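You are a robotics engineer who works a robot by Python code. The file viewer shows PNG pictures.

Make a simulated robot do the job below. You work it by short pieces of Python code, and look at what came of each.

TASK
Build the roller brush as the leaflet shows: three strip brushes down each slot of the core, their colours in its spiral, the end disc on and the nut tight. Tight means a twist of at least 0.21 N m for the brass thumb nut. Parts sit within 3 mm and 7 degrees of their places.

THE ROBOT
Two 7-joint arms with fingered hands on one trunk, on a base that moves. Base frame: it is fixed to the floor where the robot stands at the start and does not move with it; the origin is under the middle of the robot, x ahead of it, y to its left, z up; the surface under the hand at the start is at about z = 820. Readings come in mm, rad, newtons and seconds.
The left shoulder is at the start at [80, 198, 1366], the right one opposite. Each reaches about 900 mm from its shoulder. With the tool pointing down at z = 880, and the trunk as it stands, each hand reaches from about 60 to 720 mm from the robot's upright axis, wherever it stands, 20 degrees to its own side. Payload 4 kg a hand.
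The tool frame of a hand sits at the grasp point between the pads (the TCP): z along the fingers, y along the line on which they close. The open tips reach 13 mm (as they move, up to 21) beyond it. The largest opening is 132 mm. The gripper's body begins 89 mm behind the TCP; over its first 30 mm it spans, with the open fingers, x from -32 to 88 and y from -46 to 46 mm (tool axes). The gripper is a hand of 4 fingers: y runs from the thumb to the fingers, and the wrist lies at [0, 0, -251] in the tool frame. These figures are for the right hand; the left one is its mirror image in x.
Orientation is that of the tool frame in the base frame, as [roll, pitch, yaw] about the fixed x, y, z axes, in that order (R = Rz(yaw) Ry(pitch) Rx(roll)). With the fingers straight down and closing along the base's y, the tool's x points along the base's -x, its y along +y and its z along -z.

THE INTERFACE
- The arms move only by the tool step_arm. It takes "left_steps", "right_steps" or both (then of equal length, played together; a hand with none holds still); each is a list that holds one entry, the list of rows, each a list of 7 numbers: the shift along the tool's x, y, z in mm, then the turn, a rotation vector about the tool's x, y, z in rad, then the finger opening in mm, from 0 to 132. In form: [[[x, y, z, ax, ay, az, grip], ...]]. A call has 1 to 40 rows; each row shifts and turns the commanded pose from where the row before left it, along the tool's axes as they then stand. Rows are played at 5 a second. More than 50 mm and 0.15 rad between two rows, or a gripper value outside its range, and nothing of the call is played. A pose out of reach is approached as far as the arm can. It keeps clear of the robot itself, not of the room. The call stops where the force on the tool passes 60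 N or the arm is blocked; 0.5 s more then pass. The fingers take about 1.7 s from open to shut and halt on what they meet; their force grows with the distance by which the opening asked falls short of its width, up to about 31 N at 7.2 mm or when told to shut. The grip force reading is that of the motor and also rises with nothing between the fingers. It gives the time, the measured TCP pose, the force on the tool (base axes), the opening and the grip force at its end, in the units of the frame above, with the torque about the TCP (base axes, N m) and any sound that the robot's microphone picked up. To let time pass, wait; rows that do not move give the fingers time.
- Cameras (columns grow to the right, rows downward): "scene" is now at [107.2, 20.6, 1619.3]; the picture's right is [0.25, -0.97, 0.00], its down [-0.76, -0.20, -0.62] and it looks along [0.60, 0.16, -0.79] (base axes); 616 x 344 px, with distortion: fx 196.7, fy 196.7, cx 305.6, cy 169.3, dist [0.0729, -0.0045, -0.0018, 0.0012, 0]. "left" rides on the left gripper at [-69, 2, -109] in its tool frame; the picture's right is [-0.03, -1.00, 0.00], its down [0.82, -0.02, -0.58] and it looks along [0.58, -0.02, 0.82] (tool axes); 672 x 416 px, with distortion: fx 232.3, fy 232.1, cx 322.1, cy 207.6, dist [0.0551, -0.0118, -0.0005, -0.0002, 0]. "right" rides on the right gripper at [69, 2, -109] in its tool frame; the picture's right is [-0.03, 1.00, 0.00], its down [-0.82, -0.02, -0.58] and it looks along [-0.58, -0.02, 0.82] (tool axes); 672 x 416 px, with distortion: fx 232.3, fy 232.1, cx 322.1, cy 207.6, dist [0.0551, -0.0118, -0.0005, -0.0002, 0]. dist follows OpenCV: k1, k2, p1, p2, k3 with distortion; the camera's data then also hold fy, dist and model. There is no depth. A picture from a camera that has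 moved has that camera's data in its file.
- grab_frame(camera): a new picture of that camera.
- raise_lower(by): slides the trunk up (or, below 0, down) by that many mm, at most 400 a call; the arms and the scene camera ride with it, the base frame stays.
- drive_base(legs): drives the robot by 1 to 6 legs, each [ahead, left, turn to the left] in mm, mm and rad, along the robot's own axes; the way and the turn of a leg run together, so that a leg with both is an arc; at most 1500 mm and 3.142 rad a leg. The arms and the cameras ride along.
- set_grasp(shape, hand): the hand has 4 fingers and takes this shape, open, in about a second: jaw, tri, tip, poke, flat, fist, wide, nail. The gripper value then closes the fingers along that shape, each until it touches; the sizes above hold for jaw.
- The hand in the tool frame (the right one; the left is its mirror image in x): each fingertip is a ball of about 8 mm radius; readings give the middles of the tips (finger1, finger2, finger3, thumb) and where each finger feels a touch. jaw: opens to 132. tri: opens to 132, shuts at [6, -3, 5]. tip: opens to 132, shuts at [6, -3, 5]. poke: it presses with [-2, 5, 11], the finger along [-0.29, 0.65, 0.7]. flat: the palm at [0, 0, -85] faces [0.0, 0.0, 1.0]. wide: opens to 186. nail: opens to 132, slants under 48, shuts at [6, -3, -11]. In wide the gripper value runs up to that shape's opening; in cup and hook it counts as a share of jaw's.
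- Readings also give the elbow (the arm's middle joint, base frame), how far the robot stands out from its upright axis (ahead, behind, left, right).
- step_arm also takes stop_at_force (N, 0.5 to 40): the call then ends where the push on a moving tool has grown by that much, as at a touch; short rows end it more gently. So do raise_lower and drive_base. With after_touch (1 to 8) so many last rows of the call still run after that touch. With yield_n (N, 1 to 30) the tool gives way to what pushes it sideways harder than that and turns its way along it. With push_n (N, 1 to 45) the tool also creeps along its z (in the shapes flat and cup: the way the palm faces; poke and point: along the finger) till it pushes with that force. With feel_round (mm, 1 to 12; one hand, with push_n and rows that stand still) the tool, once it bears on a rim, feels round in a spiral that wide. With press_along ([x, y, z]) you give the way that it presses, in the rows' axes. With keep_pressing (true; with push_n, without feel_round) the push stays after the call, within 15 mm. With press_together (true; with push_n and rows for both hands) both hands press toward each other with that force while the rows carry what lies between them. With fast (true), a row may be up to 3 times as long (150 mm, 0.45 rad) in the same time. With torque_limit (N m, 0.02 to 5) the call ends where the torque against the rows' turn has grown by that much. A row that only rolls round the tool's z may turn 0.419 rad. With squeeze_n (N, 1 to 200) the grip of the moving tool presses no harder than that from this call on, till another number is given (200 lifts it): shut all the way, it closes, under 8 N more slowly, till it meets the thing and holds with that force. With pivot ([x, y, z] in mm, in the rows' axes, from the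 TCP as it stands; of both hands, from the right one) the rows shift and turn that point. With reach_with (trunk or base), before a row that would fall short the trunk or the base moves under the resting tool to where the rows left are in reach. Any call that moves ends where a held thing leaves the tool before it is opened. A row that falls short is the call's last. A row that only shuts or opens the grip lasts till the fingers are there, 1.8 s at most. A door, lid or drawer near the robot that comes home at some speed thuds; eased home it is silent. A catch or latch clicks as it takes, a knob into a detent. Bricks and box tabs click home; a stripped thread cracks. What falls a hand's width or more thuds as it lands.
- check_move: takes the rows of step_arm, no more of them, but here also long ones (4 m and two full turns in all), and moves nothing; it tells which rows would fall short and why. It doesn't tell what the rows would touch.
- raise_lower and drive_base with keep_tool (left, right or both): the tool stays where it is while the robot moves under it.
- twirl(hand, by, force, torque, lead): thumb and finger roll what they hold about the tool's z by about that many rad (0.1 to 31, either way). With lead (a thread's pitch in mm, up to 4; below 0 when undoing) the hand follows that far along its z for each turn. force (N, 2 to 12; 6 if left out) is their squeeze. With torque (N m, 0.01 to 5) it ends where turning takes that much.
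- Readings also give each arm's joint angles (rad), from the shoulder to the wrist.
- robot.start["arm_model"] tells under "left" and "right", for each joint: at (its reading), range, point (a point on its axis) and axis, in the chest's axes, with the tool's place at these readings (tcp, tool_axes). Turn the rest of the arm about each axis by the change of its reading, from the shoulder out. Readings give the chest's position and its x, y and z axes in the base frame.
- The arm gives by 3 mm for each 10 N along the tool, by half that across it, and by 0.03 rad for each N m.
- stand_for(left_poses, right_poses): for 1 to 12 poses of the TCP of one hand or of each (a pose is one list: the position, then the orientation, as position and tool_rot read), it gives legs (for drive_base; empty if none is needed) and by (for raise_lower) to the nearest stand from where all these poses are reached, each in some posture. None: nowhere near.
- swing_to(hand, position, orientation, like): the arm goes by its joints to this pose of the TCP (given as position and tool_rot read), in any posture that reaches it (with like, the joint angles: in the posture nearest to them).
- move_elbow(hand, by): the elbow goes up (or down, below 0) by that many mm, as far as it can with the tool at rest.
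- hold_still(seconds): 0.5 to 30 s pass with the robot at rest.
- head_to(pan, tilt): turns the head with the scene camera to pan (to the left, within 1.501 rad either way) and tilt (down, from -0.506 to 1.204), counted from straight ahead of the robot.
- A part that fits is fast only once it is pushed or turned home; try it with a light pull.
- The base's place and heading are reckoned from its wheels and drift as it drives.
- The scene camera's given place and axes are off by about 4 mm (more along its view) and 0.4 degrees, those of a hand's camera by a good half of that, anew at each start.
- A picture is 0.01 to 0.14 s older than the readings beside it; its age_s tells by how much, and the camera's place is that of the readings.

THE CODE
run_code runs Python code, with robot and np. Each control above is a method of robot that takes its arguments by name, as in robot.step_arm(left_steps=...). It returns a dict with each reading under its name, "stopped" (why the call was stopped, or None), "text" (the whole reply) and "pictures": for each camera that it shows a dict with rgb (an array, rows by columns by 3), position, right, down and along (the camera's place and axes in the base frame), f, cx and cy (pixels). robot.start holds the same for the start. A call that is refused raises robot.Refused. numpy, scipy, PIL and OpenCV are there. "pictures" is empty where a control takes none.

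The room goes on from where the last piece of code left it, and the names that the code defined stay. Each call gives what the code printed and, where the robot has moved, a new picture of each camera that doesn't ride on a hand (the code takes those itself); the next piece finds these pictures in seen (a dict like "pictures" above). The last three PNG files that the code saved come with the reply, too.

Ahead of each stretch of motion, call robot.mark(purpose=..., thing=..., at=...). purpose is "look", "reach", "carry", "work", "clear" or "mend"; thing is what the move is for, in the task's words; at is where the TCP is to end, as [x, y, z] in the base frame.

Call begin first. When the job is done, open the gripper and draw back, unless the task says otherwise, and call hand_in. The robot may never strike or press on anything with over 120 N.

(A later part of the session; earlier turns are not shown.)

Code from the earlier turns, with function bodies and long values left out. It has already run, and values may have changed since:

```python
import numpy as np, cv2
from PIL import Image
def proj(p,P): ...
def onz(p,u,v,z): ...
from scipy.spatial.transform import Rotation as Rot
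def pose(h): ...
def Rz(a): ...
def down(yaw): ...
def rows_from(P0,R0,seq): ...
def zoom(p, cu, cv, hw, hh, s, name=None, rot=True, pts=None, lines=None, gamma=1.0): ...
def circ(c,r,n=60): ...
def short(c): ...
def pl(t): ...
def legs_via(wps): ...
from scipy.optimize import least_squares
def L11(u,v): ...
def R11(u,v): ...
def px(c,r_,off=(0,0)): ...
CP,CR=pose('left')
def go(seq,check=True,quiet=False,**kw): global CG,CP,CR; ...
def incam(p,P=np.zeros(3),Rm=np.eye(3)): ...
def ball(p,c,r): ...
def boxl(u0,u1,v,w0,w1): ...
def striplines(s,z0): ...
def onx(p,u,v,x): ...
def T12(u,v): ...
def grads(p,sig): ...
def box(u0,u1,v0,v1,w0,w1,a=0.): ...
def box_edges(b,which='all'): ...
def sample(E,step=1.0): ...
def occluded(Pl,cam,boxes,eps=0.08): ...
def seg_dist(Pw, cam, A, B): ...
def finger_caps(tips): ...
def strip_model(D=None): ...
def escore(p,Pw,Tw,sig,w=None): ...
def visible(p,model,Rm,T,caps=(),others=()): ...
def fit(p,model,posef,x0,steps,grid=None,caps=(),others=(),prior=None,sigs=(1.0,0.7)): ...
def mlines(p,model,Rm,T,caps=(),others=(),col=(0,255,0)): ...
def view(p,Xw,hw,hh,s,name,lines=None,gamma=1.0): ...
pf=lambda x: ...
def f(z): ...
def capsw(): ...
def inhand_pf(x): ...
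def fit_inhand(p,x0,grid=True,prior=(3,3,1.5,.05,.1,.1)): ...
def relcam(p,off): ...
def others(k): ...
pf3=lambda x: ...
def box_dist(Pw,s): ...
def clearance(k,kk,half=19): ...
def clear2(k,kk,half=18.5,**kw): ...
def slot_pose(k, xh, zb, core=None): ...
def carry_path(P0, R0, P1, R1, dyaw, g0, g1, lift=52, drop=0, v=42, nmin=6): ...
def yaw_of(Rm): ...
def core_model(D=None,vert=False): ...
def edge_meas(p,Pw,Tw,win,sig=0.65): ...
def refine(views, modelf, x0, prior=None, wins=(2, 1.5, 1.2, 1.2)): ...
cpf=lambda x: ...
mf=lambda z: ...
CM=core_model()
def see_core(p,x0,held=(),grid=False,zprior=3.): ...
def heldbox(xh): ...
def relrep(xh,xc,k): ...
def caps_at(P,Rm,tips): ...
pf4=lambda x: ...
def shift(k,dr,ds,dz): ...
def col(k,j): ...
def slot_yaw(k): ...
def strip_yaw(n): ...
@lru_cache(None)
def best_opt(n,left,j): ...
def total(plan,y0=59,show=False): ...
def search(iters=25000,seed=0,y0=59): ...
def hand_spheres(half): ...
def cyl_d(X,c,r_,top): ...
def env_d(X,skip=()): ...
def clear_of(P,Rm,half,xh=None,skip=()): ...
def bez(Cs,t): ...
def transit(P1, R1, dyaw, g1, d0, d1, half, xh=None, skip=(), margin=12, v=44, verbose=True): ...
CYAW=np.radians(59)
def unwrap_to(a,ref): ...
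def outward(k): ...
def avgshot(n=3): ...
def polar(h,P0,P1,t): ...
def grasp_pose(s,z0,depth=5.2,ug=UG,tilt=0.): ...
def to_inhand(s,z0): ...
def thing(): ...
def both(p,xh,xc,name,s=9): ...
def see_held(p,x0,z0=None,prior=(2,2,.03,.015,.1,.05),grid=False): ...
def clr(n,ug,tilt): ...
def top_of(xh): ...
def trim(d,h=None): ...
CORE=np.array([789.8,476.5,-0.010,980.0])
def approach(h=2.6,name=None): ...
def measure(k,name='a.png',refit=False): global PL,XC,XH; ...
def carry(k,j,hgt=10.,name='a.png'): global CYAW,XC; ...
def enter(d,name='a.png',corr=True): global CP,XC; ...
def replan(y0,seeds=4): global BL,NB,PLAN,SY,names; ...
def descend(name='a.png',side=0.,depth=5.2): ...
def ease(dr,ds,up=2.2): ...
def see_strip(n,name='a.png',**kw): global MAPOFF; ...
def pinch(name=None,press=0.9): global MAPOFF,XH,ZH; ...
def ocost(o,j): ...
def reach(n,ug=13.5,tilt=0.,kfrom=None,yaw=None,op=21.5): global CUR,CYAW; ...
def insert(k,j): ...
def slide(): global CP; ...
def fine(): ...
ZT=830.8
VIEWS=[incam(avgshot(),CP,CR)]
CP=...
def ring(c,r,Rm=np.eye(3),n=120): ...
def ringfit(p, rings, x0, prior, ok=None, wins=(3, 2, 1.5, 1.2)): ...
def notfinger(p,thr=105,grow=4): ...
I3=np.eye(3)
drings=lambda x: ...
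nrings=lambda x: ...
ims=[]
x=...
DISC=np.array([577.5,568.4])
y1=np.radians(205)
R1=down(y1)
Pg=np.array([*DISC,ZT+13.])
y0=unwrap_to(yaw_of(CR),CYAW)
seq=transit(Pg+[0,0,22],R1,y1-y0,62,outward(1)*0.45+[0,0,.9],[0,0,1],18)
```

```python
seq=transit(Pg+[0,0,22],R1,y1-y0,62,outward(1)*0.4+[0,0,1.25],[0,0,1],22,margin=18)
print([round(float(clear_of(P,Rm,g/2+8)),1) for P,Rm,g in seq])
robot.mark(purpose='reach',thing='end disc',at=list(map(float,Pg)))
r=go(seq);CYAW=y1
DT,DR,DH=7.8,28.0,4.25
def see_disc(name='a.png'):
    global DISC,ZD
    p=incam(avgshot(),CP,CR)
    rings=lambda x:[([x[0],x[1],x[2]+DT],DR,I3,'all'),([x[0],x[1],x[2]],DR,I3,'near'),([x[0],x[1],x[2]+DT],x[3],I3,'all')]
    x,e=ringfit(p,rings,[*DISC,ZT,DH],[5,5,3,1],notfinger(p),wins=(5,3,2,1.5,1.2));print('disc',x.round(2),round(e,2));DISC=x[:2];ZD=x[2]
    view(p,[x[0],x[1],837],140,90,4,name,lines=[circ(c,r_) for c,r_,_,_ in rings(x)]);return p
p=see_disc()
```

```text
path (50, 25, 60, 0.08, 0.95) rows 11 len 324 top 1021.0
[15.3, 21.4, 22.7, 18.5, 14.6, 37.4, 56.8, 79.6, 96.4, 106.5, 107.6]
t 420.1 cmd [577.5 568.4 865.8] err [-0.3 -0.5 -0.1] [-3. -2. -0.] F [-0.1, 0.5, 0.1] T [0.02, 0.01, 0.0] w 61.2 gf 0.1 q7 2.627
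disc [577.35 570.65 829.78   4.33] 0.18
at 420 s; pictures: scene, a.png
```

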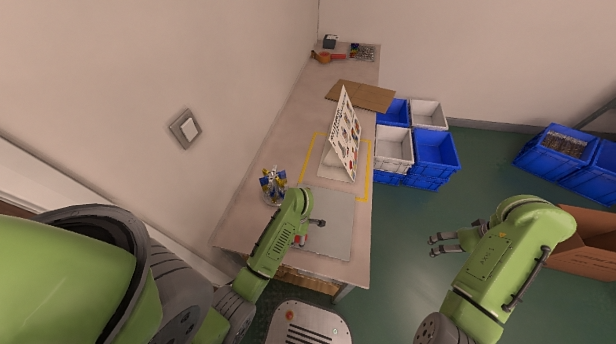

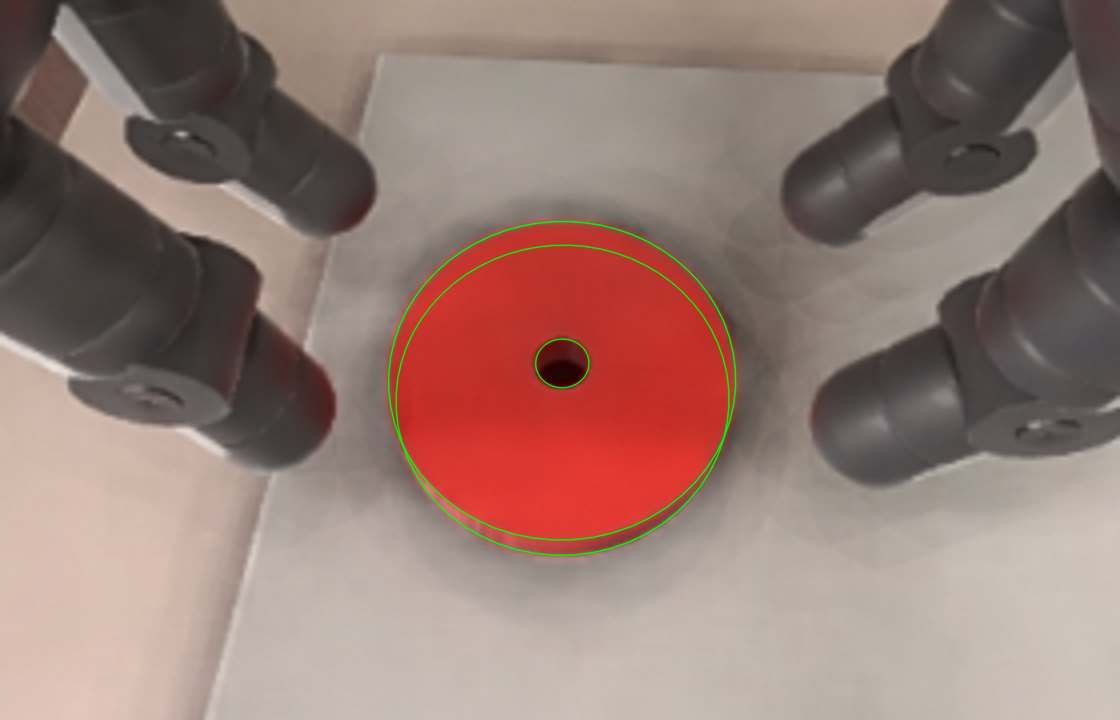

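```python
Pg=np.array([*DISC,ZD+13.4])
r=go([(Pg+[0,0,z_],CR,g) for z_,g in ((15,62),(8,60),(3.5,58),(1,58),(0,58))]);print(r.get('left_touch'),r.get('left_fingertips'))
p=see_disc()
```

```text
t 421.2 cmd [577.4 570.6 843.2] err [-1.7  0.4  0.1] [-5. -1. -0.] F [-0.5, 0.0, 3.1] T [0.11, -0.01, 0.04] w 57.2 gf 0.1 q7 2.667
[None, None, [18.2, -37.5, 13.9], None] [[-18.3, 37.3, 4.6], [18.3, 37.2, 4.7], [18.2, -37.3, 5.9], [-18.6, -37.2, 5.8]]
disc [578.   569.95 829.17   4.38] 0.13
at 421 s; pictures: scene, a.png
```

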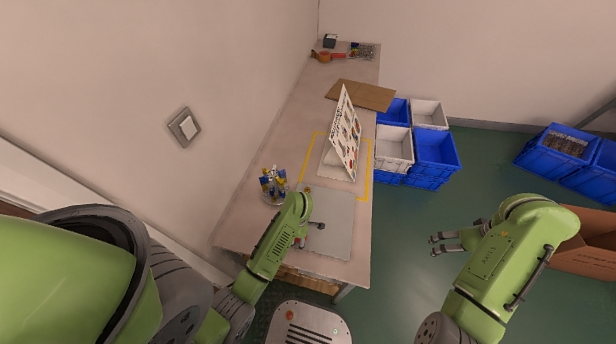

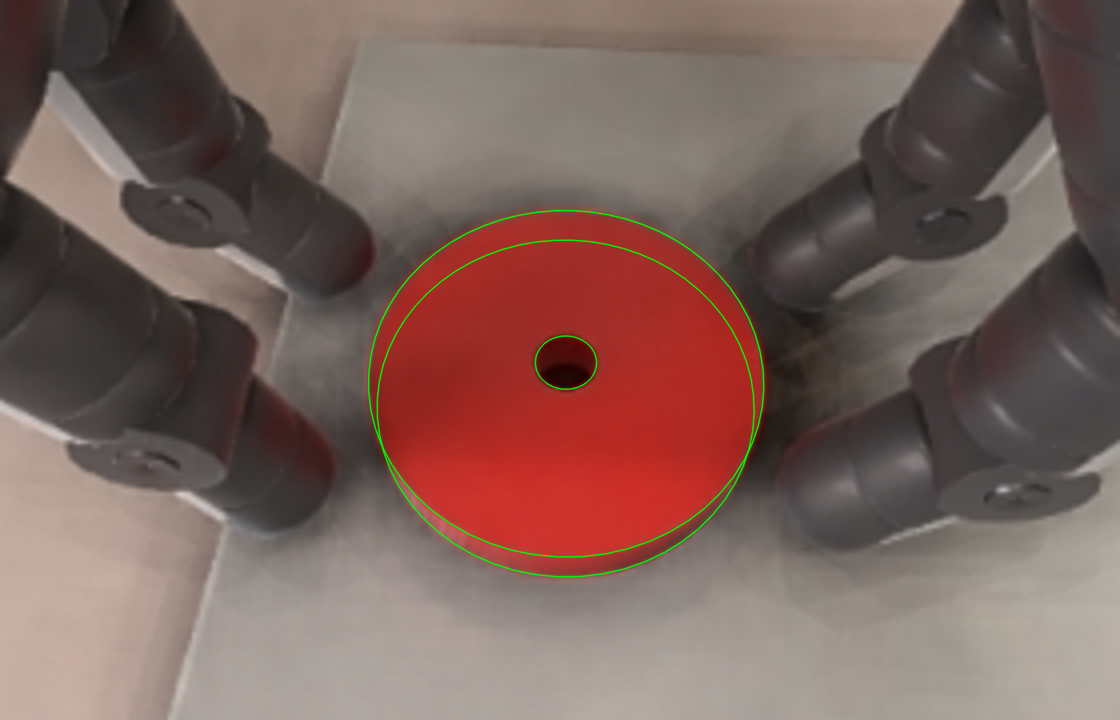

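```python
r=go([(CP,CR,0)],check=False,squeeze_n=12);print(r.get('left_touch'),r.get('left_fingertips'))
def held_disc(p,x0,name=None):
    pt=incam(p)
    def rings(x):
        Rm=Rot.from_rotvec([x[3],x[4],0]).as_matrix();c=np.array(x[:3]) # c: middle of the top face, tool frame
        return [(c,DR,Rm,'all'),(c+Rm@[0,0,DT],DR,Rm,'near'),(c,4.35,Rm,'all')]
    x,e=ringfit(pt,rings,x0,[4,4,2,.05,.05],notfinger(pt),wins=(4,2.5,1.5,1.2));print('held disc',x.round(3),round(e,2))
    if name: view(pt,x[:3],140,100,4,name,lines=[ring(c,r_,Rm)[0] for c,r_,Rm,_ in rings(x)])
    return x
XD=held_disc(avgshot(),[0,0,6,0,0],'a.png')
```

```text
t 422.5 cmd [577.4 570.6 843.2] err [-1.5  0.5  0.2] [-5. -1. -0.] F [0.4, 0.1, 1.8] T [-0.04, -0.02, -0.02] w 36.2 gf 12.0 q7 2.667
[[-16.4, 24.4, 9.1], [16.6, 23.2, 7.6], [15.7, -20.2, 7.1], [-16.4, -21.2, 6.6]] [[-18.2, 28.2, 5.6], [18.3, 28.1, 6.3], [16.9, -26.2, 4.7], [-18.5, -26.3, 5.6]]
held disc [-0.115  0.715  6.111  0.018 -0.003] 0.14
at 423 s; pictures: scene, a.png
```

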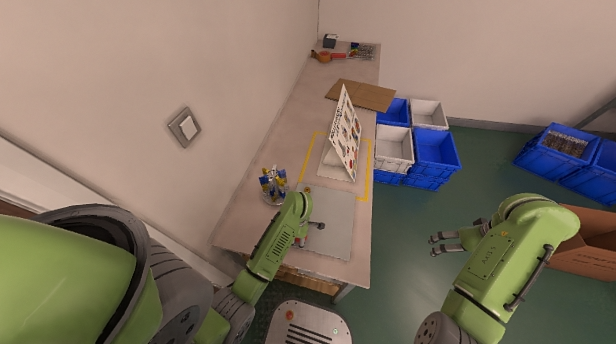

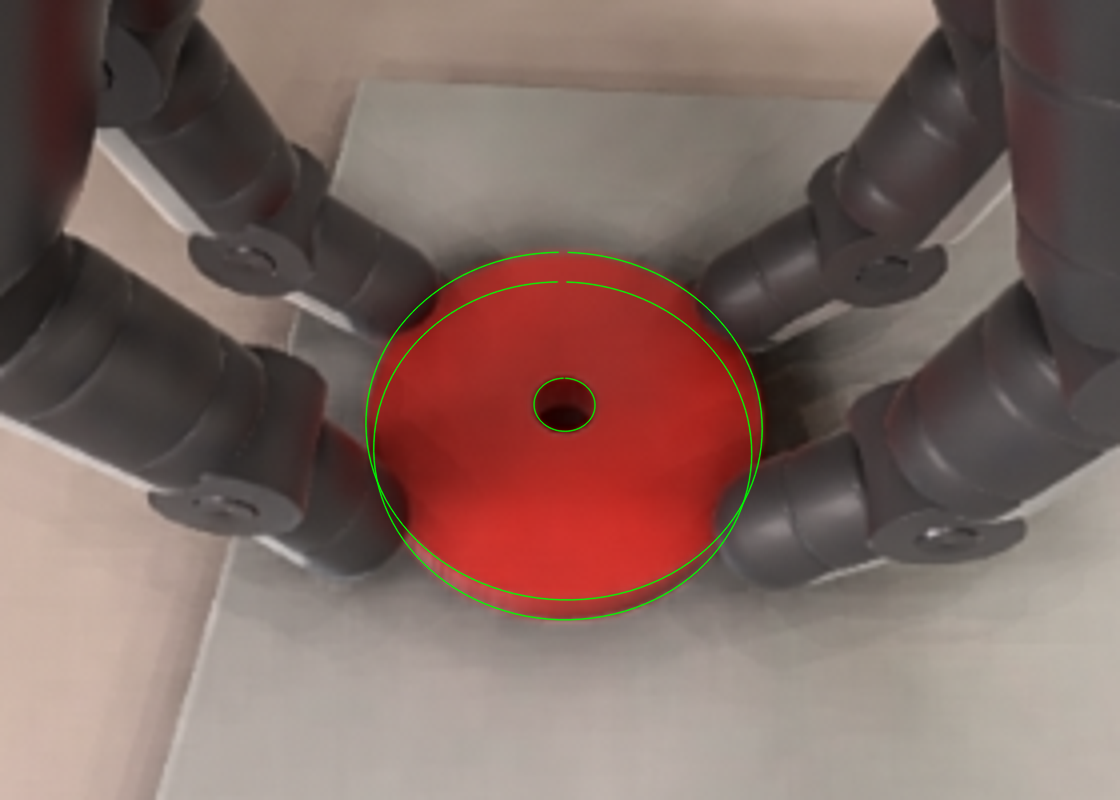

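```python
_hs=hand_spheres
EXTRA=np.array([[*(r_*np.array([np.cos(a),np.sin(a)])),10,4.5] for r_ in(0,8,16,24) for a in np.arange(0,6.28,.4)])
def hand_spheres(half): return np.vstack([_hs(half),EXTRA]) if len(EXTRA) else _hs(half)
ZSTUD=CORE[3]+23
y1=np.radians(210);R1=down(y1);P1=np.array([CORE[0],CORE[1],ZSTUD+14+14.])-R1@[XD[0],XD[1],0]
P0=CP.copy();lift=[(P0+[0,0,z_],CR,0) for z_ in (3,10,20)]
robot.mark(purpose='carry',thing='end disc',at=[float(P1[0]),float(P1[1]),float(CORE[3]+14)])
CP=lift[-1][0]
try: seq=transit(P1+[0,0,2],R1,y1-CYAW,0,[0,0,1],[0,0,1],28,margin=16,v=40)
finally: CP=P0
seq=lift+seq+[(P1,R1,0)];print([round(float(clear_of(P,Rm,28)),1) for P,Rm,g in seq])
r=go(seq);CYAW=y1;print(r.get('left_touch'))
PL=avgshot();XD=held_disc(PL,XD,'a.png')
```

```text
path (50, 25, 60, 0.08, 0.95) rows 11 len 315 top 1041.0
[111.4, 113.1, 113.1, 110.9, 101.4, 82.5, 59.5, 37.7, 27.8, 30.2, 23.5, 23.5, 21.8, 14.5, 12.5]
t 426.0 cmd [ 789.8  475.4 1029.6] err [-0.2  3.2 -0.9] [-1.  1. -8.] F [0.0, 0.1, 0.1] T [0.0, -0.01, 0.03] w 35.8 gf 5.1 q7 1.897
[[-15.6, 21.2, 8.4], [15.5, 21.5, 7.4], [16.1, -19.8, 7.7], [-16.8, -21.0, 7.7]]
held disc [ 0.128  0.309  8.307 -0.003  0.004] 0.28
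at 426 s; pictures: scene, a.png
```

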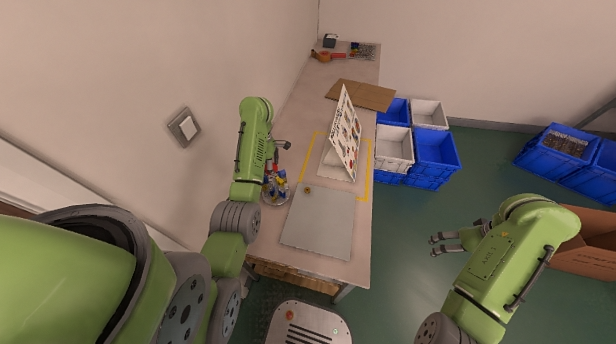

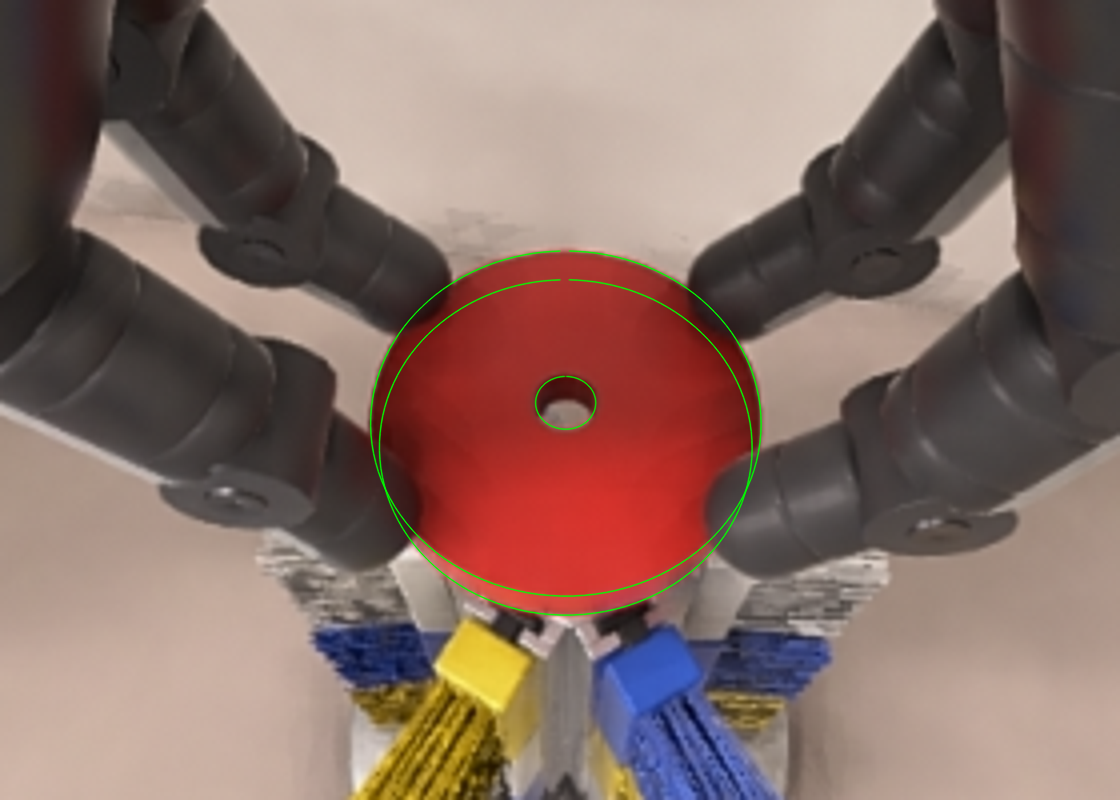

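```python
def core_model2():
    B,E=CM;B=list(B);E=list(E)
    for k in range(6):
        a=k*np.pi/3;B.append(box(23.2,32.9,-6.95,6.95,-132,-.7,a));B.append(box(33,57,-6,6,-132,-1.7,a))
        c=[(23.2,-6.95),(32.9,-6.95),(32.9,6.95),(23.2,6.95)]
        E+=[np.array([[*c[i],-.7],[*c[(i+1)%4],-.7]])@Rz(a).T for i in range(4)]
    return B,E
CM2=core_model2()
def roundbox(c,r_,h):
    return [([box(-r_,r_,-r_*.27,r_*.27,0,h,a) for a in np.arange(6)*np.pi/6],CR,CP+CR@np.array(c[:3]))]
def see_core2(p,x0,held,name=None,zp=0.8,hw=70):
    pw=incam(p,CP,CR);g=np.arange(-3,3.1,1);pr=np.array([5,5,.02,zp])
    x,_=fit(pw,CM2,cpf,x0,[.5,.5,.01,.3],grid=[g,g,[0],[0]],others=held,caps=(),prior=pr,sigs=(1.0,))
    x,sd,e=refine([(pw,cpf,(),held)],lambda z:CM2,x,prior=pr,wins=(1.5,1.2,1.2));print('core',x.round(3),sd.round(2),round(e,2))
    if name: view(pw,[x[0],x[1],x[3]],hw,int(hw*.9),630//hw,name,lines=mlines(pw,CM2,*cpf(x),others=held))
    return x
XC=see_core2(PL,CORE.copy(),roundbox(XD,29,8.5),'a.png')
print('hole vs stud',(CP+CR@XD[:3]-[XC[0],XC[1],XC[3]+23+DT]).round(2))
```

```text
core [789.446 473.273  -0.01  979.593] [0.16 0.13 0.   0.65] 0.35
hole vs stud [ 0.66  1.9  10.9 ]
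at 426 s; pictures: a.png
```

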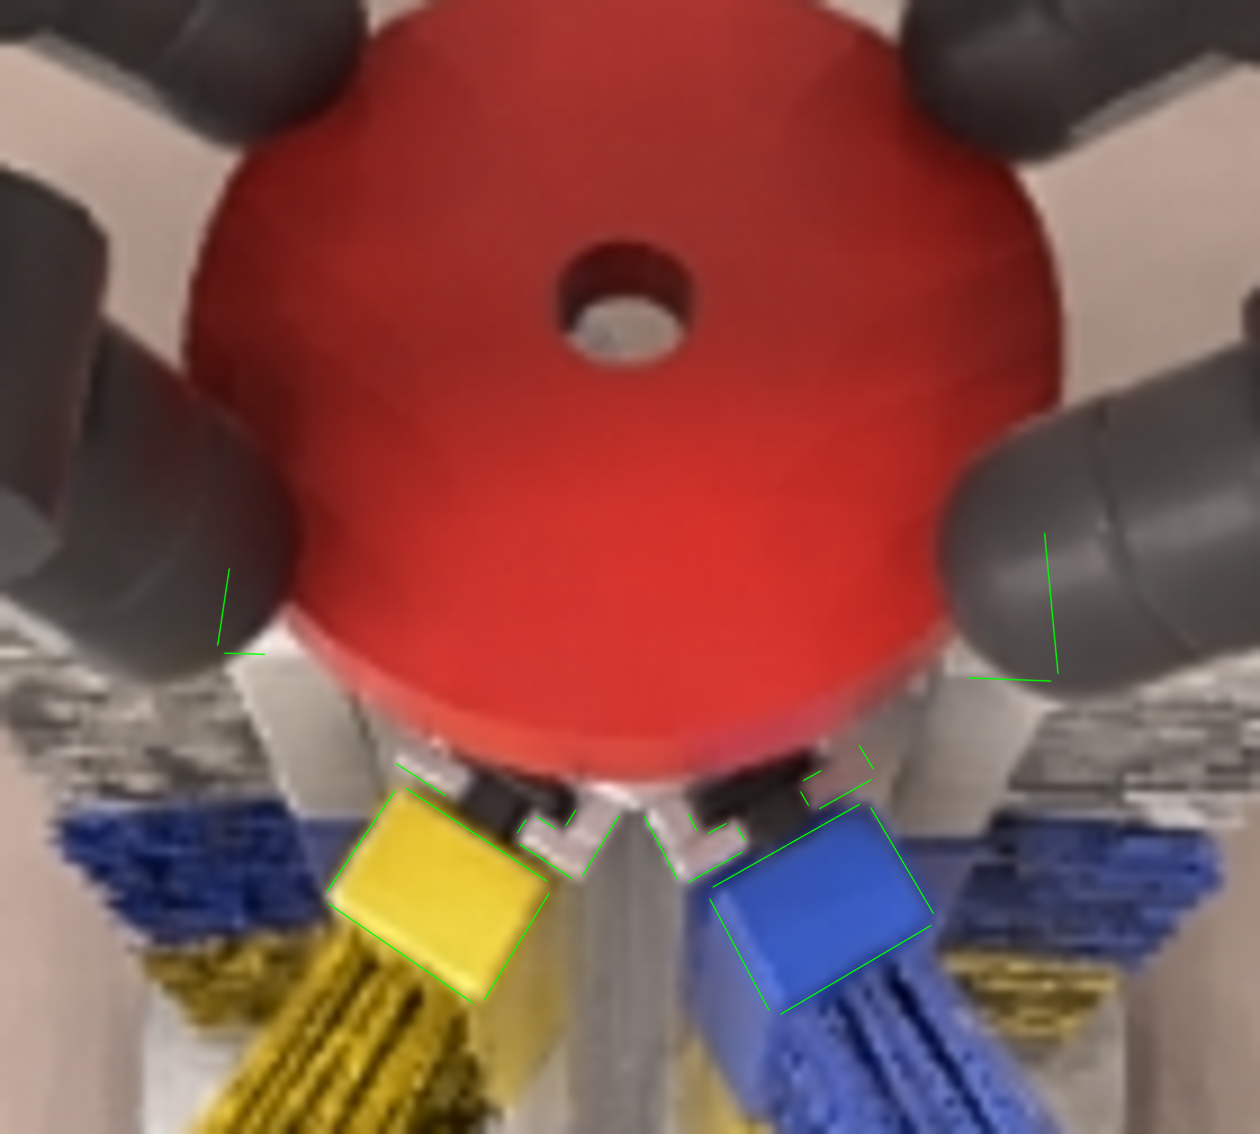

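```python
def hole_off(XD,XC,h): return CP+CR@XD[:3]-[XC[0],XC[1],XC[3]+23+h]
d=hole_off(XD,XC,DT);P=CP-[.85*d[0],.85*d[1],d[2]-1.8]
r=go([(P+[0,0,z_],CR,0) for z_ in (6,3,1,0)],check=False)
PL=avgshot();XD=held_disc(PL,XD);XC=see_core2(PL,XC,roundbox(XD,29,8.5),'a.png');print(hole_off(XD,XC,DT).round(2))
pw=incam(PL,CP,CR);view(pw,CP+CR@XD[:3],16,14,30,'b.png',lines=[circ([XC[0],XC[1],XC[3]+23],2.9),(circ(CP+CR@XD[:3],4.35),(255,255,0)),(circ(CP+CR@(XD[:3]+[0,0,DT]),4.35),(0,255,255))])
```

```text
!! commanded pose uncertain: stopped in row 3 (left hand): the held thing left the tool; the commanded pose is now the measured one
t 426.9 cmd [ 789.8  475.4 1029.6] err [-2.2 -1.3 -5.9] [-3. -0. -8.] F [-0.7, -0.3, -0.6] T [0.0, 0.02, -0.03] w 18.1 gf 0.0 q7 1.911
['stopped in row 3 (left hand): the held thing left the tool; the commanded pose is now the measured one']
held disc [ 1.019  1.082 10.994  0.032  0.006] 0.22
core [790.82  476.932  -0.001 983.426] [0.19 0.16 0.01 0.76] 0.36
[ 0.45 -1.98  4.38]
at 427 s; pictures: scene, a.png, b.png
```

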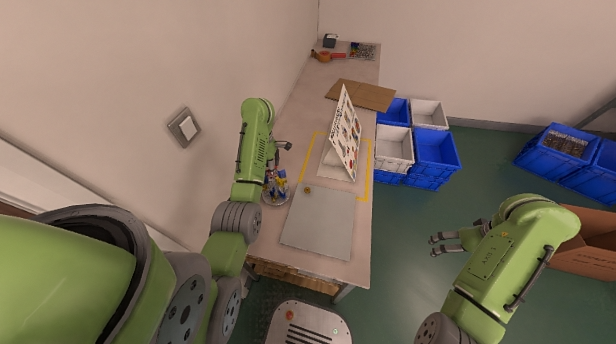

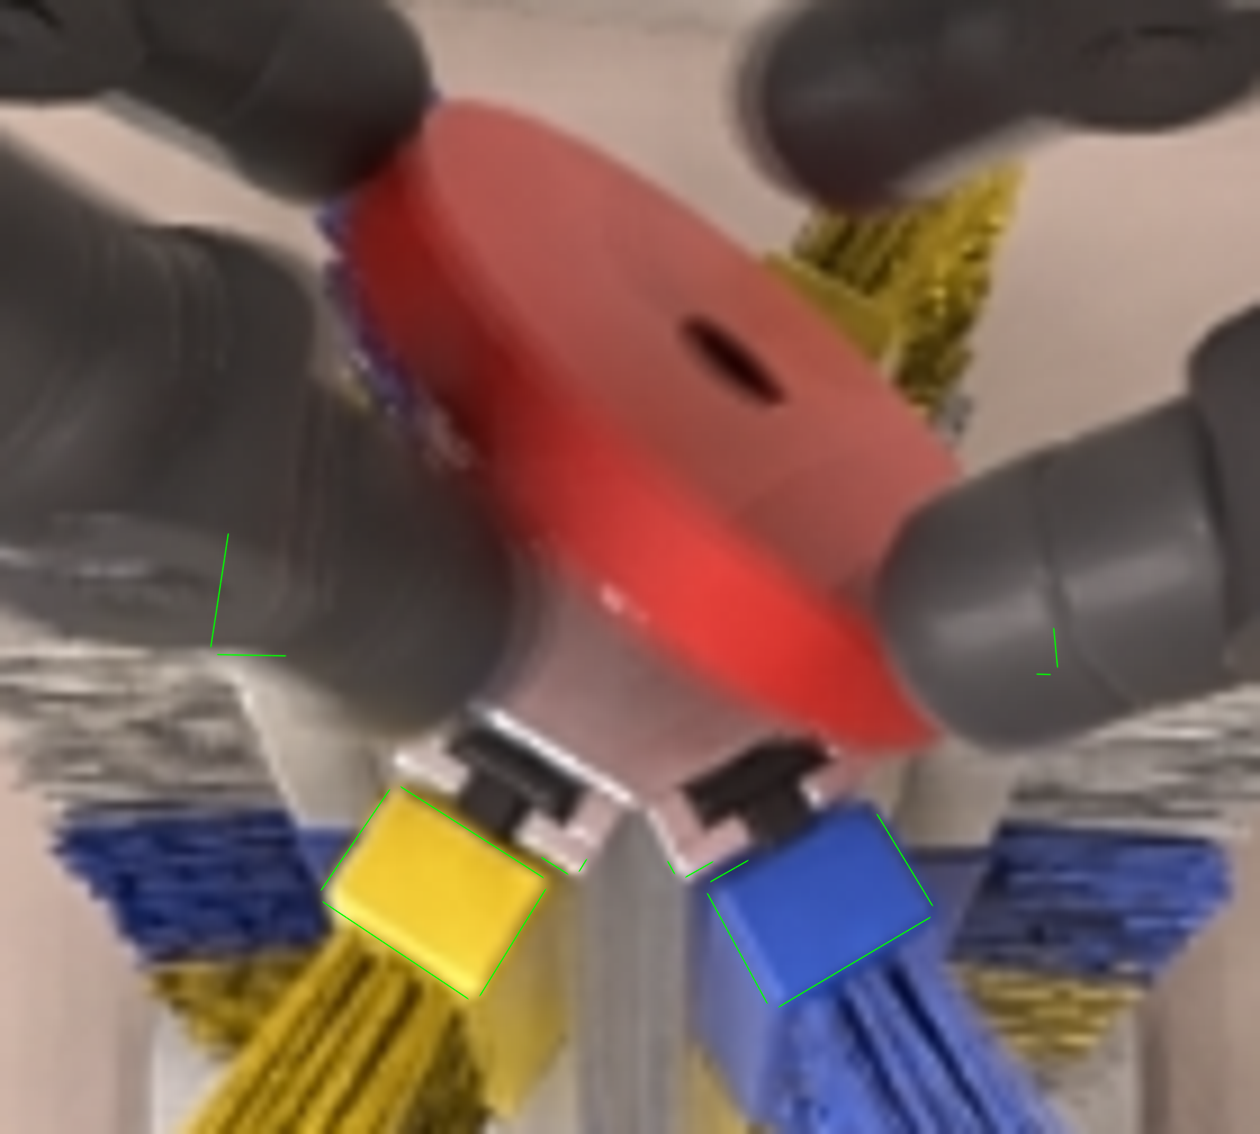

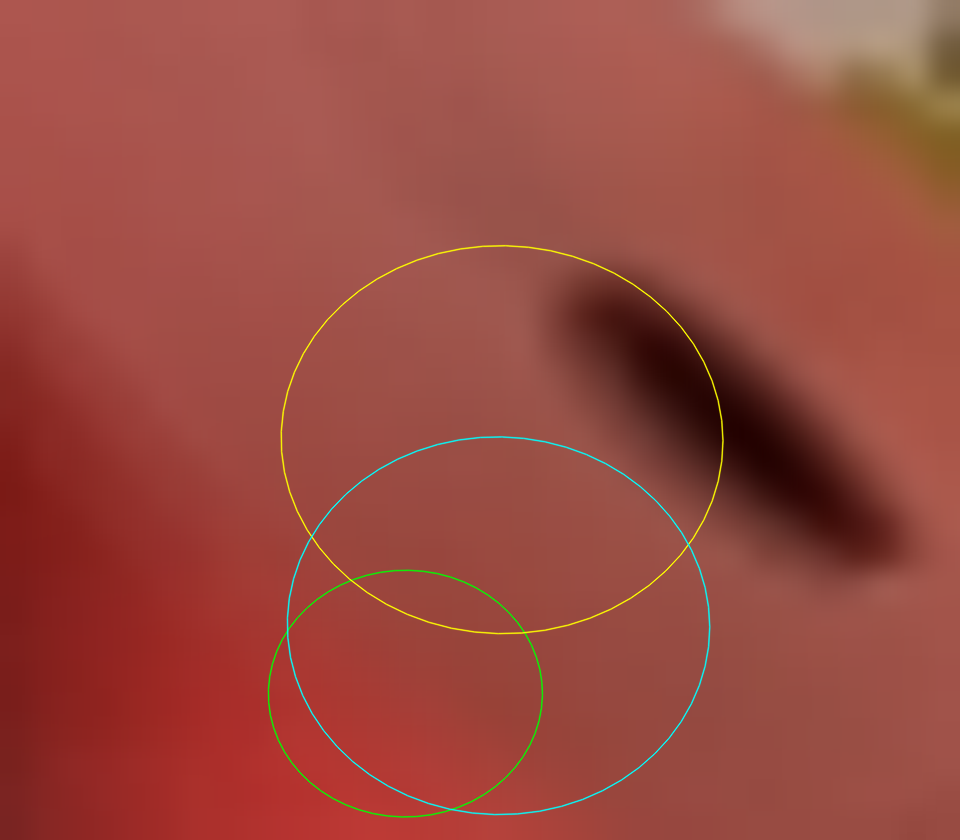

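```python
print(r['text'])
PL=avgshot();pt=incam(PL);view(pt,[0,0,15],130,105,5,'a.png')
ps=robot.grab_frame(camera='scene')['pictures']['scene'];uv=proj(ps,np.array([790,474,985.]));zoom(ps,uv[0],uv[1],36,36,20,'b.png',rot=False)
pr=robot.grab_frame(camera='right')['pictures']['right'];Image.fromarray(pr['rgb']).save('c.png')
```

```text
time: 426.9
left_position: [787.6, 474.1, 1023.7]
left_tool_rot: [3.139, 0.001, 0.516]
left_ft_force: [-0.7, -0.3, -0.6]
left_ft_torque: [0.0, 0.02, -0.03]
left_gripper_width: 18.1
left_grip_force: 0.0
left_shape: tri
left_fingertips: [[-18.0, 20.4, 5.0], [18.3, 16.8, 5.1], [17.4, -22.7, 5.6], [-18.0, -14.8, 6.2]]
left_joint angles: [0.171, 0.068, 1.1, 0.869, 1.948, 2.754, 1.911]
left_elbow: [636.0, 725.1, 1175.6]
right_position: [134.7, 370.5, 985.8]
right_tool_rot: [-3.141, -0.002, 1.948]
right_ft_force: [0.6, -0.2, -0.9]
right_ft_torque: [-0.03, 0.01, -0.02]
right_gripper_width: 107.7
right_grip_force: 0.1
right_shape: jaw
right_fingertips: [[17.9, 61.5, 5.3], [-18.2, 62.0, 5.1], [-18.3, -62.2, 5.0], [18.9, -62.5, 5.3]]
right_joint angles: [0.492, -0.497, 1.349, 1.155, 2.004, 2.684, -0.056]
right_elbow: [164.8, 662.1, 1142.4]
left joints allow a turn about the tool's z of: [5.236, -1.047]
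trunk travel left (down, up): [-783.0, 57.0]
robot x, y, heading: [327.9, 879.5, -1.188]
stands out: [609.0, 275.0, 326.0, 445.0]
chest position: [329.0, 875.7, 1373.0]
chest axes: [[0.3709, -0.9287, -0.0024], [0.9287, 0.3709, 0.0002], [0.0007, -0.0023, 1.0]]
head pan, tilt: [0.253, 0.901]
stopped in row 3 (left hand): the held thing left the tool; the commanded pose is now the measured one
at 427 s; pictures: a.png, b.png, c.png
```

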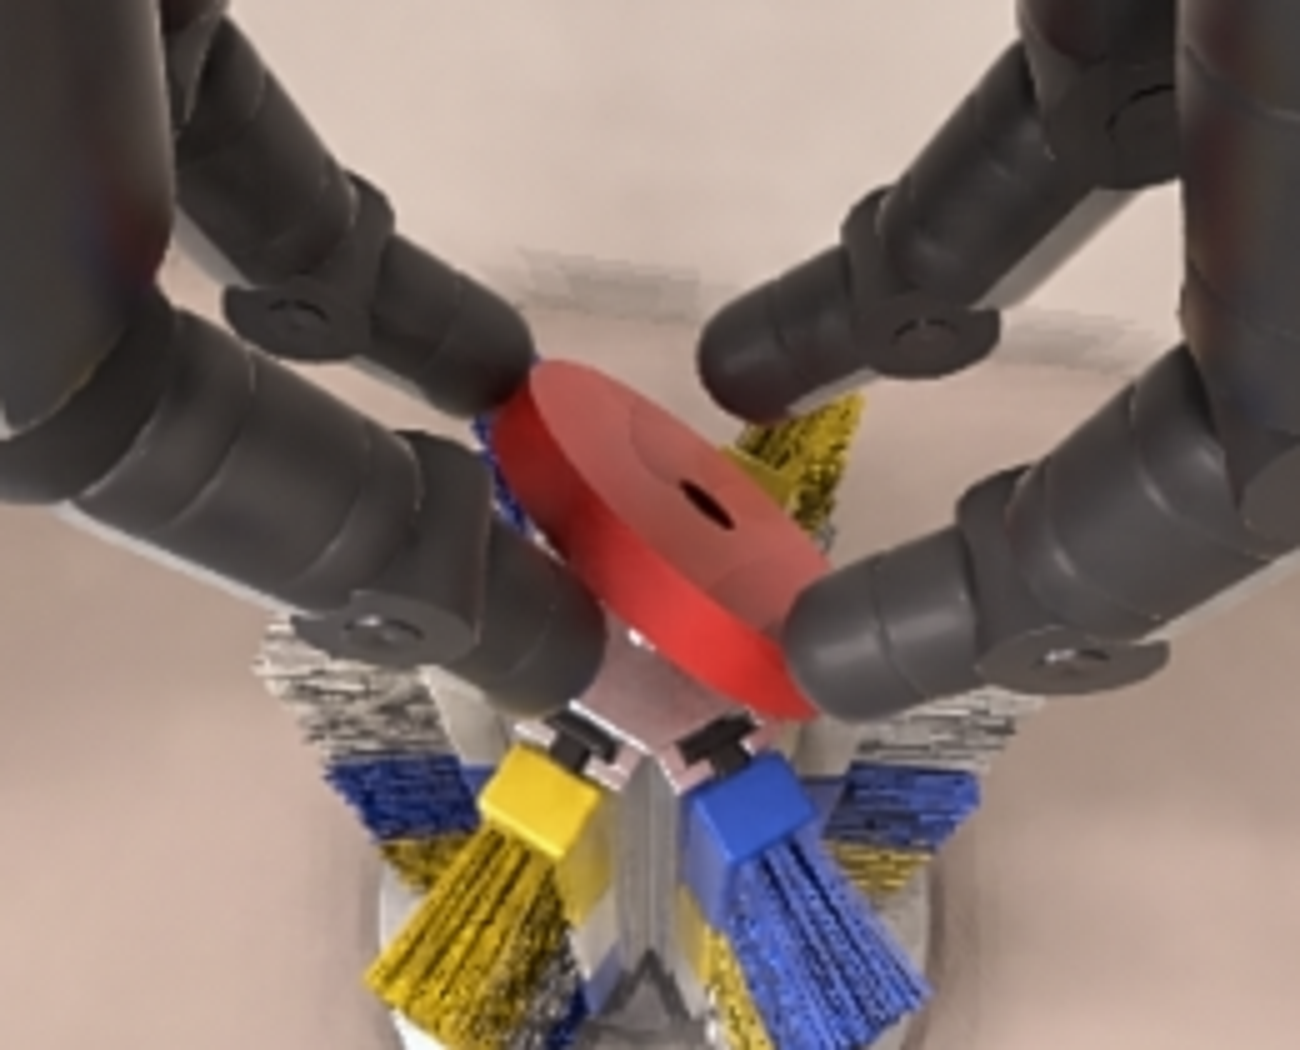

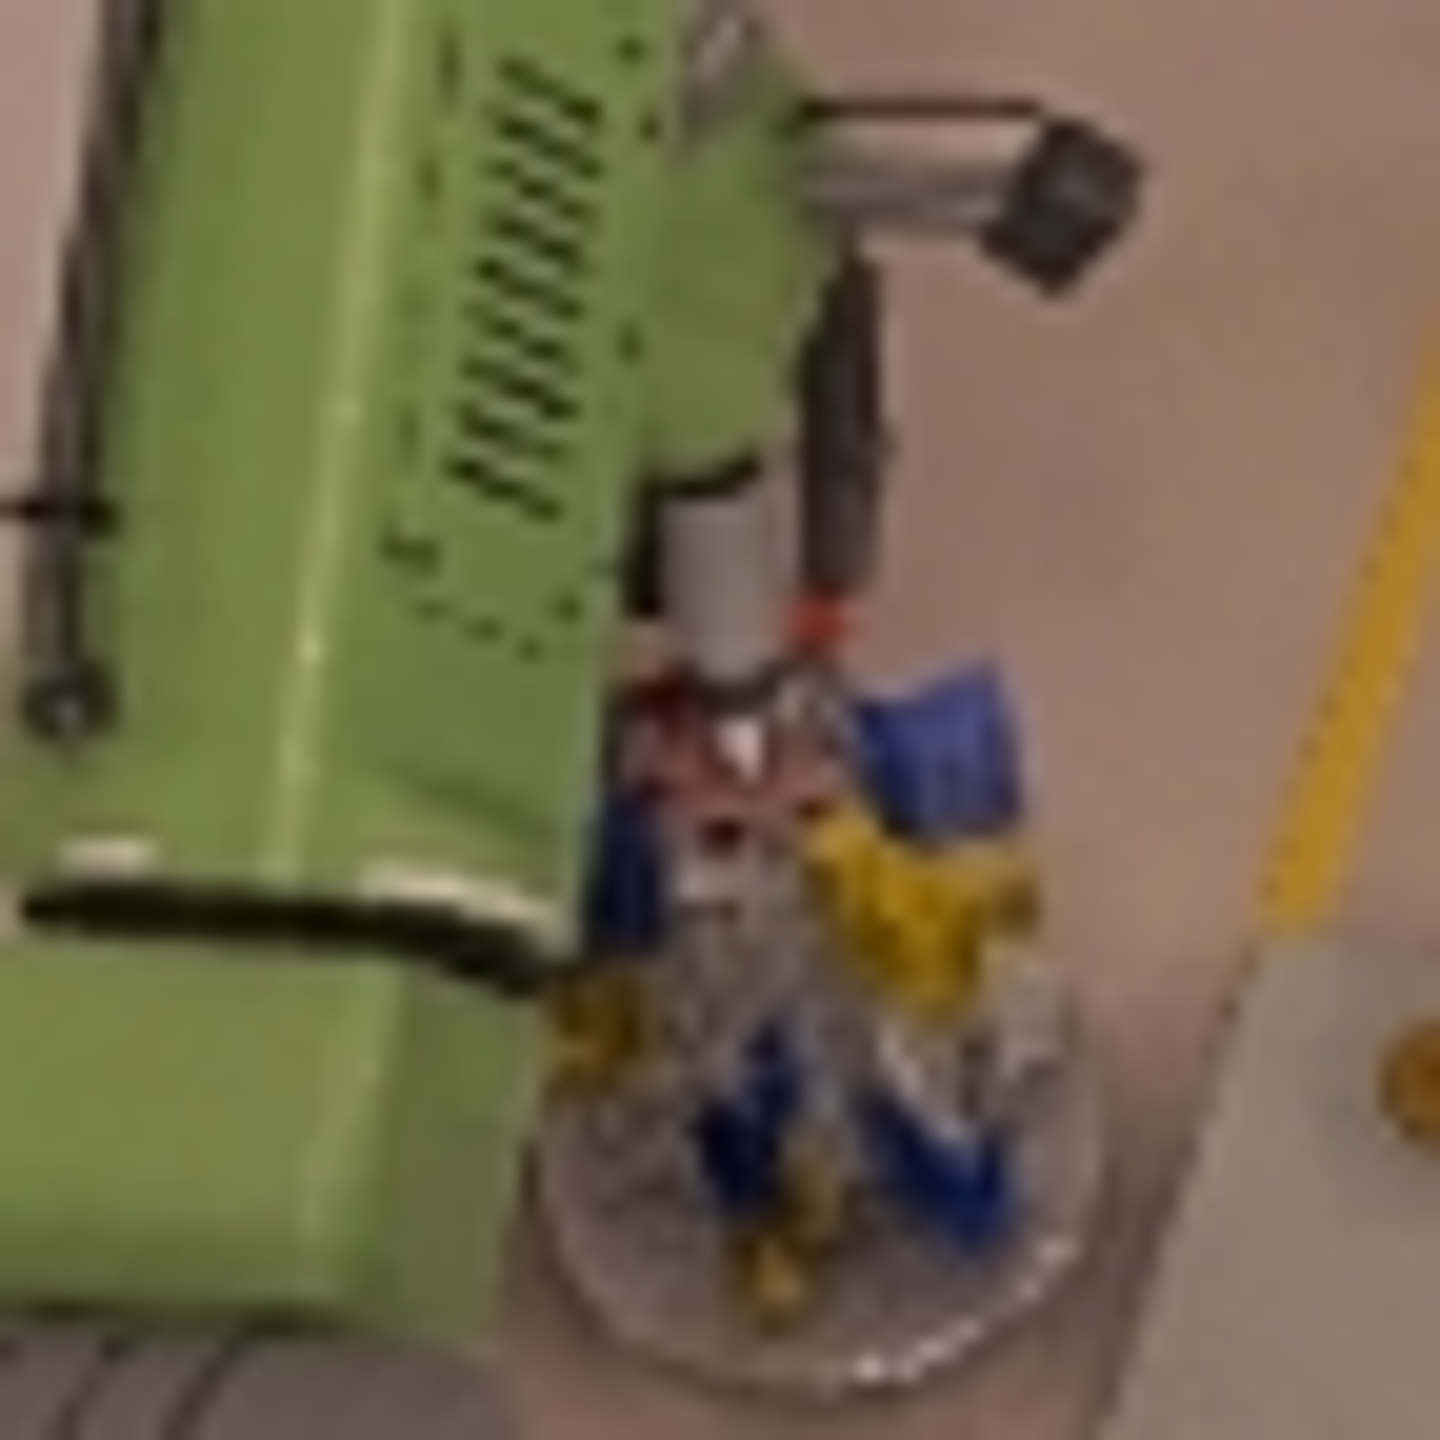

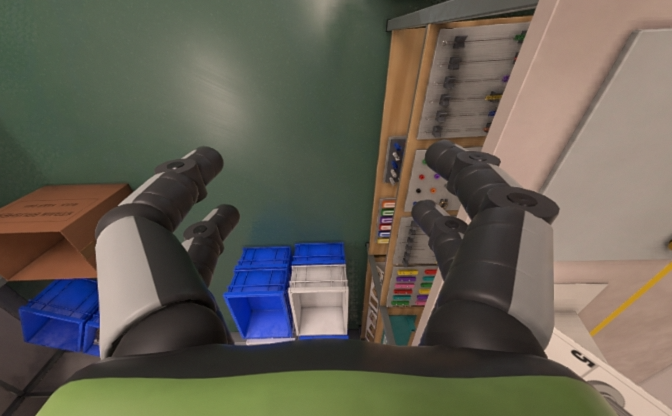

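```python
PL=avgshot(6);pt=incam(PL);inv=view(pt,[0,0,15],130,105,5,None)
top=[(560,358),(620,380),(700,430),(770,495),(825,565),(531,385),(560,450),(620,525),(700,595),(770,642)]
bot=[(493,435),(520,505),(570,575),(660,660),(740,707),(805,720)]
hole=[(682,481),(700,484),(722,505),(735,527),(715,522),(694,500)]
def px(q): _,u,v=inv(*q);return np.array([u,v])
def dpose(x): return np.array(x[:3]),Rot.from_rotvec([x[3],x[4],0]).as_matrix()
def fres(x):
    c,Rm=dpose(x);o=[]
    for pts,(cc,r_) in ((top,(c,DR)),(bot,(c+Rm@[0,0,DT],DR)),(hole,(c,4.35))):
        uv=proj(pt,ring(cc,r_,Rm,720)[0])
        o+=[np.linalg.norm(uv-px(q),axis=1).min() for q in pts]
    return np.array(o)
best=None
for a in (-.7,.7):
    for b in (-.5,.5):
        s=least_squares(fres,[3,-5,12,a,b],diff_step=1e-3,x_scale=[1,1,1,.05,.05]);print(s.x.round(2),round(s.cost,2))
        if best is None or s.cost<best.cost: best=s
def drs(x):
    c,Rm=dpose(x);return [(c,DR,Rm,'all'),(c+Rm@[0,0,DT],DR,Rm,'near'),(c,4.35,Rm,'all')]
XD,e=ringfit(pt,drs,best.x,[4,4,4,.1,.1],notfinger(pt,grow=3),wins=(2,1.5,1.2));print(XD.round(3),e)
view(pt,[0,0,15],100,85,6,'a.png',lines=[ring(c,r_,Rm)[0] for c,r_,Rm,_ in drs(XD)])
```

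```text
[ 6.37  6.61 19.6   0.72 -0.56] 2.46
[19.52  2.42 50.63 -0.7   0.98] 803.4
[ 6.56  6.58 19.89  0.72 -0.56] 2.44
[ 6.62  6.67 20.17  0.72 -0.56] 2.48
[ 6.491  6.603 19.766  0.711 -0.578] 0.2792687494083879
at 427 s; pictures: a.png
```

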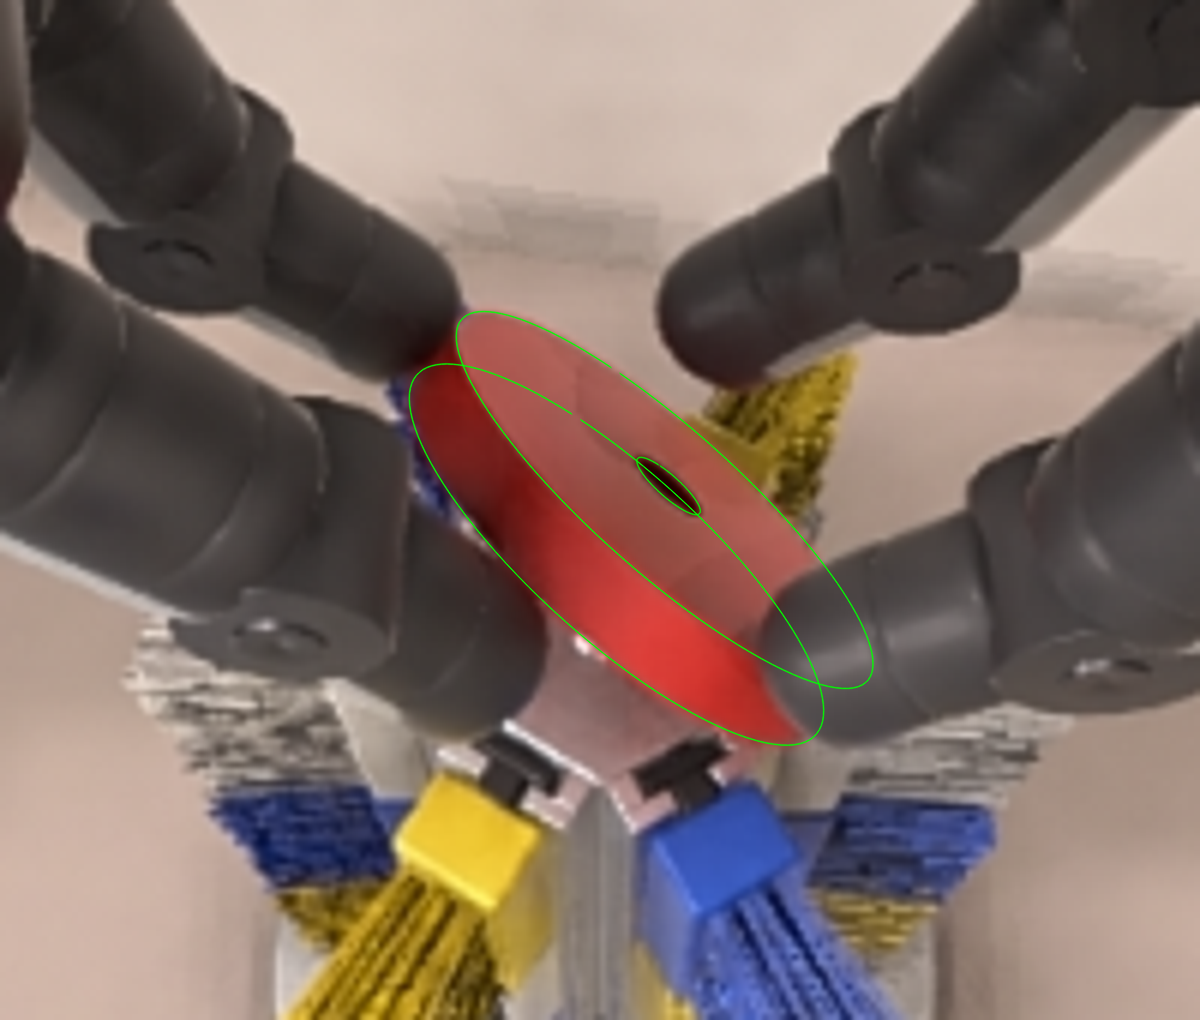

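```python
CP,CR=pose('left');CG=0
c,Rm=dpose(XD);held=[([box(-29,29,-7.8,7.8,-.5,8.5,a) for a in np.arange(6)*np.pi/6],CR@Rm,CP+CR@c)]
pw=incam(PL,CP,CR);tips=np.array([[-18.0, 20.4, 5.0], [18.3, 16.8, 5.1], [17.4, -22.7, 5.6], [-18.0, -14.8, 6.2]])
nf=notfinger(pw)
XC=see_core2(PL,CORE.copy(),held,'a.png',zp=1.5)
cw=CP+CR@c;Rw=CR@Rm;print('disc top centre rel core top',(cw-[XC[0],XC[1],XC[3]]).round(1),'axis (down)',Rw[:,2].round(2))
cb=cw+Rw[:,2]*DT;print('bottom centre rel stud top',(cb-[XC[0],XC[1],XC[3]+23]).round(1))
P,_,_=ring(cb,DR,Rw);i=P[:,2].argmin();print('lowest rim',(P[i]-[XC[0],XC[1],XC[3]]).round(1), np.degrees(np.arctan2(*(P[i]-[XC[0],XC[1],0])[[1,0]])))
def disc_d(X,cw,Rw):
    Q=(X-cw)@Rw;rr=np.hypot(Q[...,0],Q[...,1]);dr=rr-DR;dz=np.abs(Q[...,2]-DT/2)-DT/2
    out=np.hypot(np.maximum(dr,0),np.maximum(dz,0))+np.minimum(np.maximum(dr,dz),0);return out,Q
S_=ring([XC[0],XC[1],XC[3]+23],2.9,I3,12)[0];print(np.c_[disc_d(S_,cw,Rw)[0],disc_d(S_,cw,Rw)[1]].round(1))
rr=robot.check_move(left_steps=[[[0,0,0,0,0,0,0]]]);print(rr['text'])
print(np.c_[disc_d(CP+tips@CR.T,cw,Rw)[0],disc_d(CP+tips@CR.T,cw,Rw)[1]].round(1))
```

```text
core [788.599 474.85   -0.014 977.877] [0.13 0.1  0.   0.41] 0.34
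disc top centre rel core top [ 7.9 -3.3 26.1] axis (down) [-0.74  0.29 -0.61]
bottom centre rel stud top [ 2.2 -1.1 -1.7]
lowest rim [18.  -7.4 -0.9] -22.35884242113837
[[-1.3  0.3 -1.7  6.5]
 [-0.6  0.9 -2.9  7.2]
 [ 0.5  0.8 -3.9  8.3]
 [ 1.7  0.1 -4.5  9.5]
 [ 2.7 -1.  -4.5 10.5]
 [ 3.1 -2.3 -4.  10.9]
 [ 3.  -3.4 -2.9 10.8]
 [ 2.3 -4.  -1.8 10.1]
 [ 1.2 -4.  -0.7  9. ]
 [ 0.  -3.3 -0.1  7.8]
 [-0.9 -2.1 -0.1  6.9]
 [-1.4 -0.8 -0.7  6.4]]
every row is in reach
left fingertips at the last pose, as now bent (base frame): [[783.0, 448.0, 1020.0], [810.0, 475.0, 1020.0], [792.0, 505.0, 1020.0], [767.0, 477.0, 1020.0]]
[[  6.2 -30.7   6.1  -5.2]
 [ 21.1   0.7  -3.5 -21.1]
 [  6.1   7.7 -33.2   4. ]
 [  9.8 -23.4 -20.   17.2]]
at 427 s; pictures: scene, a.png
```

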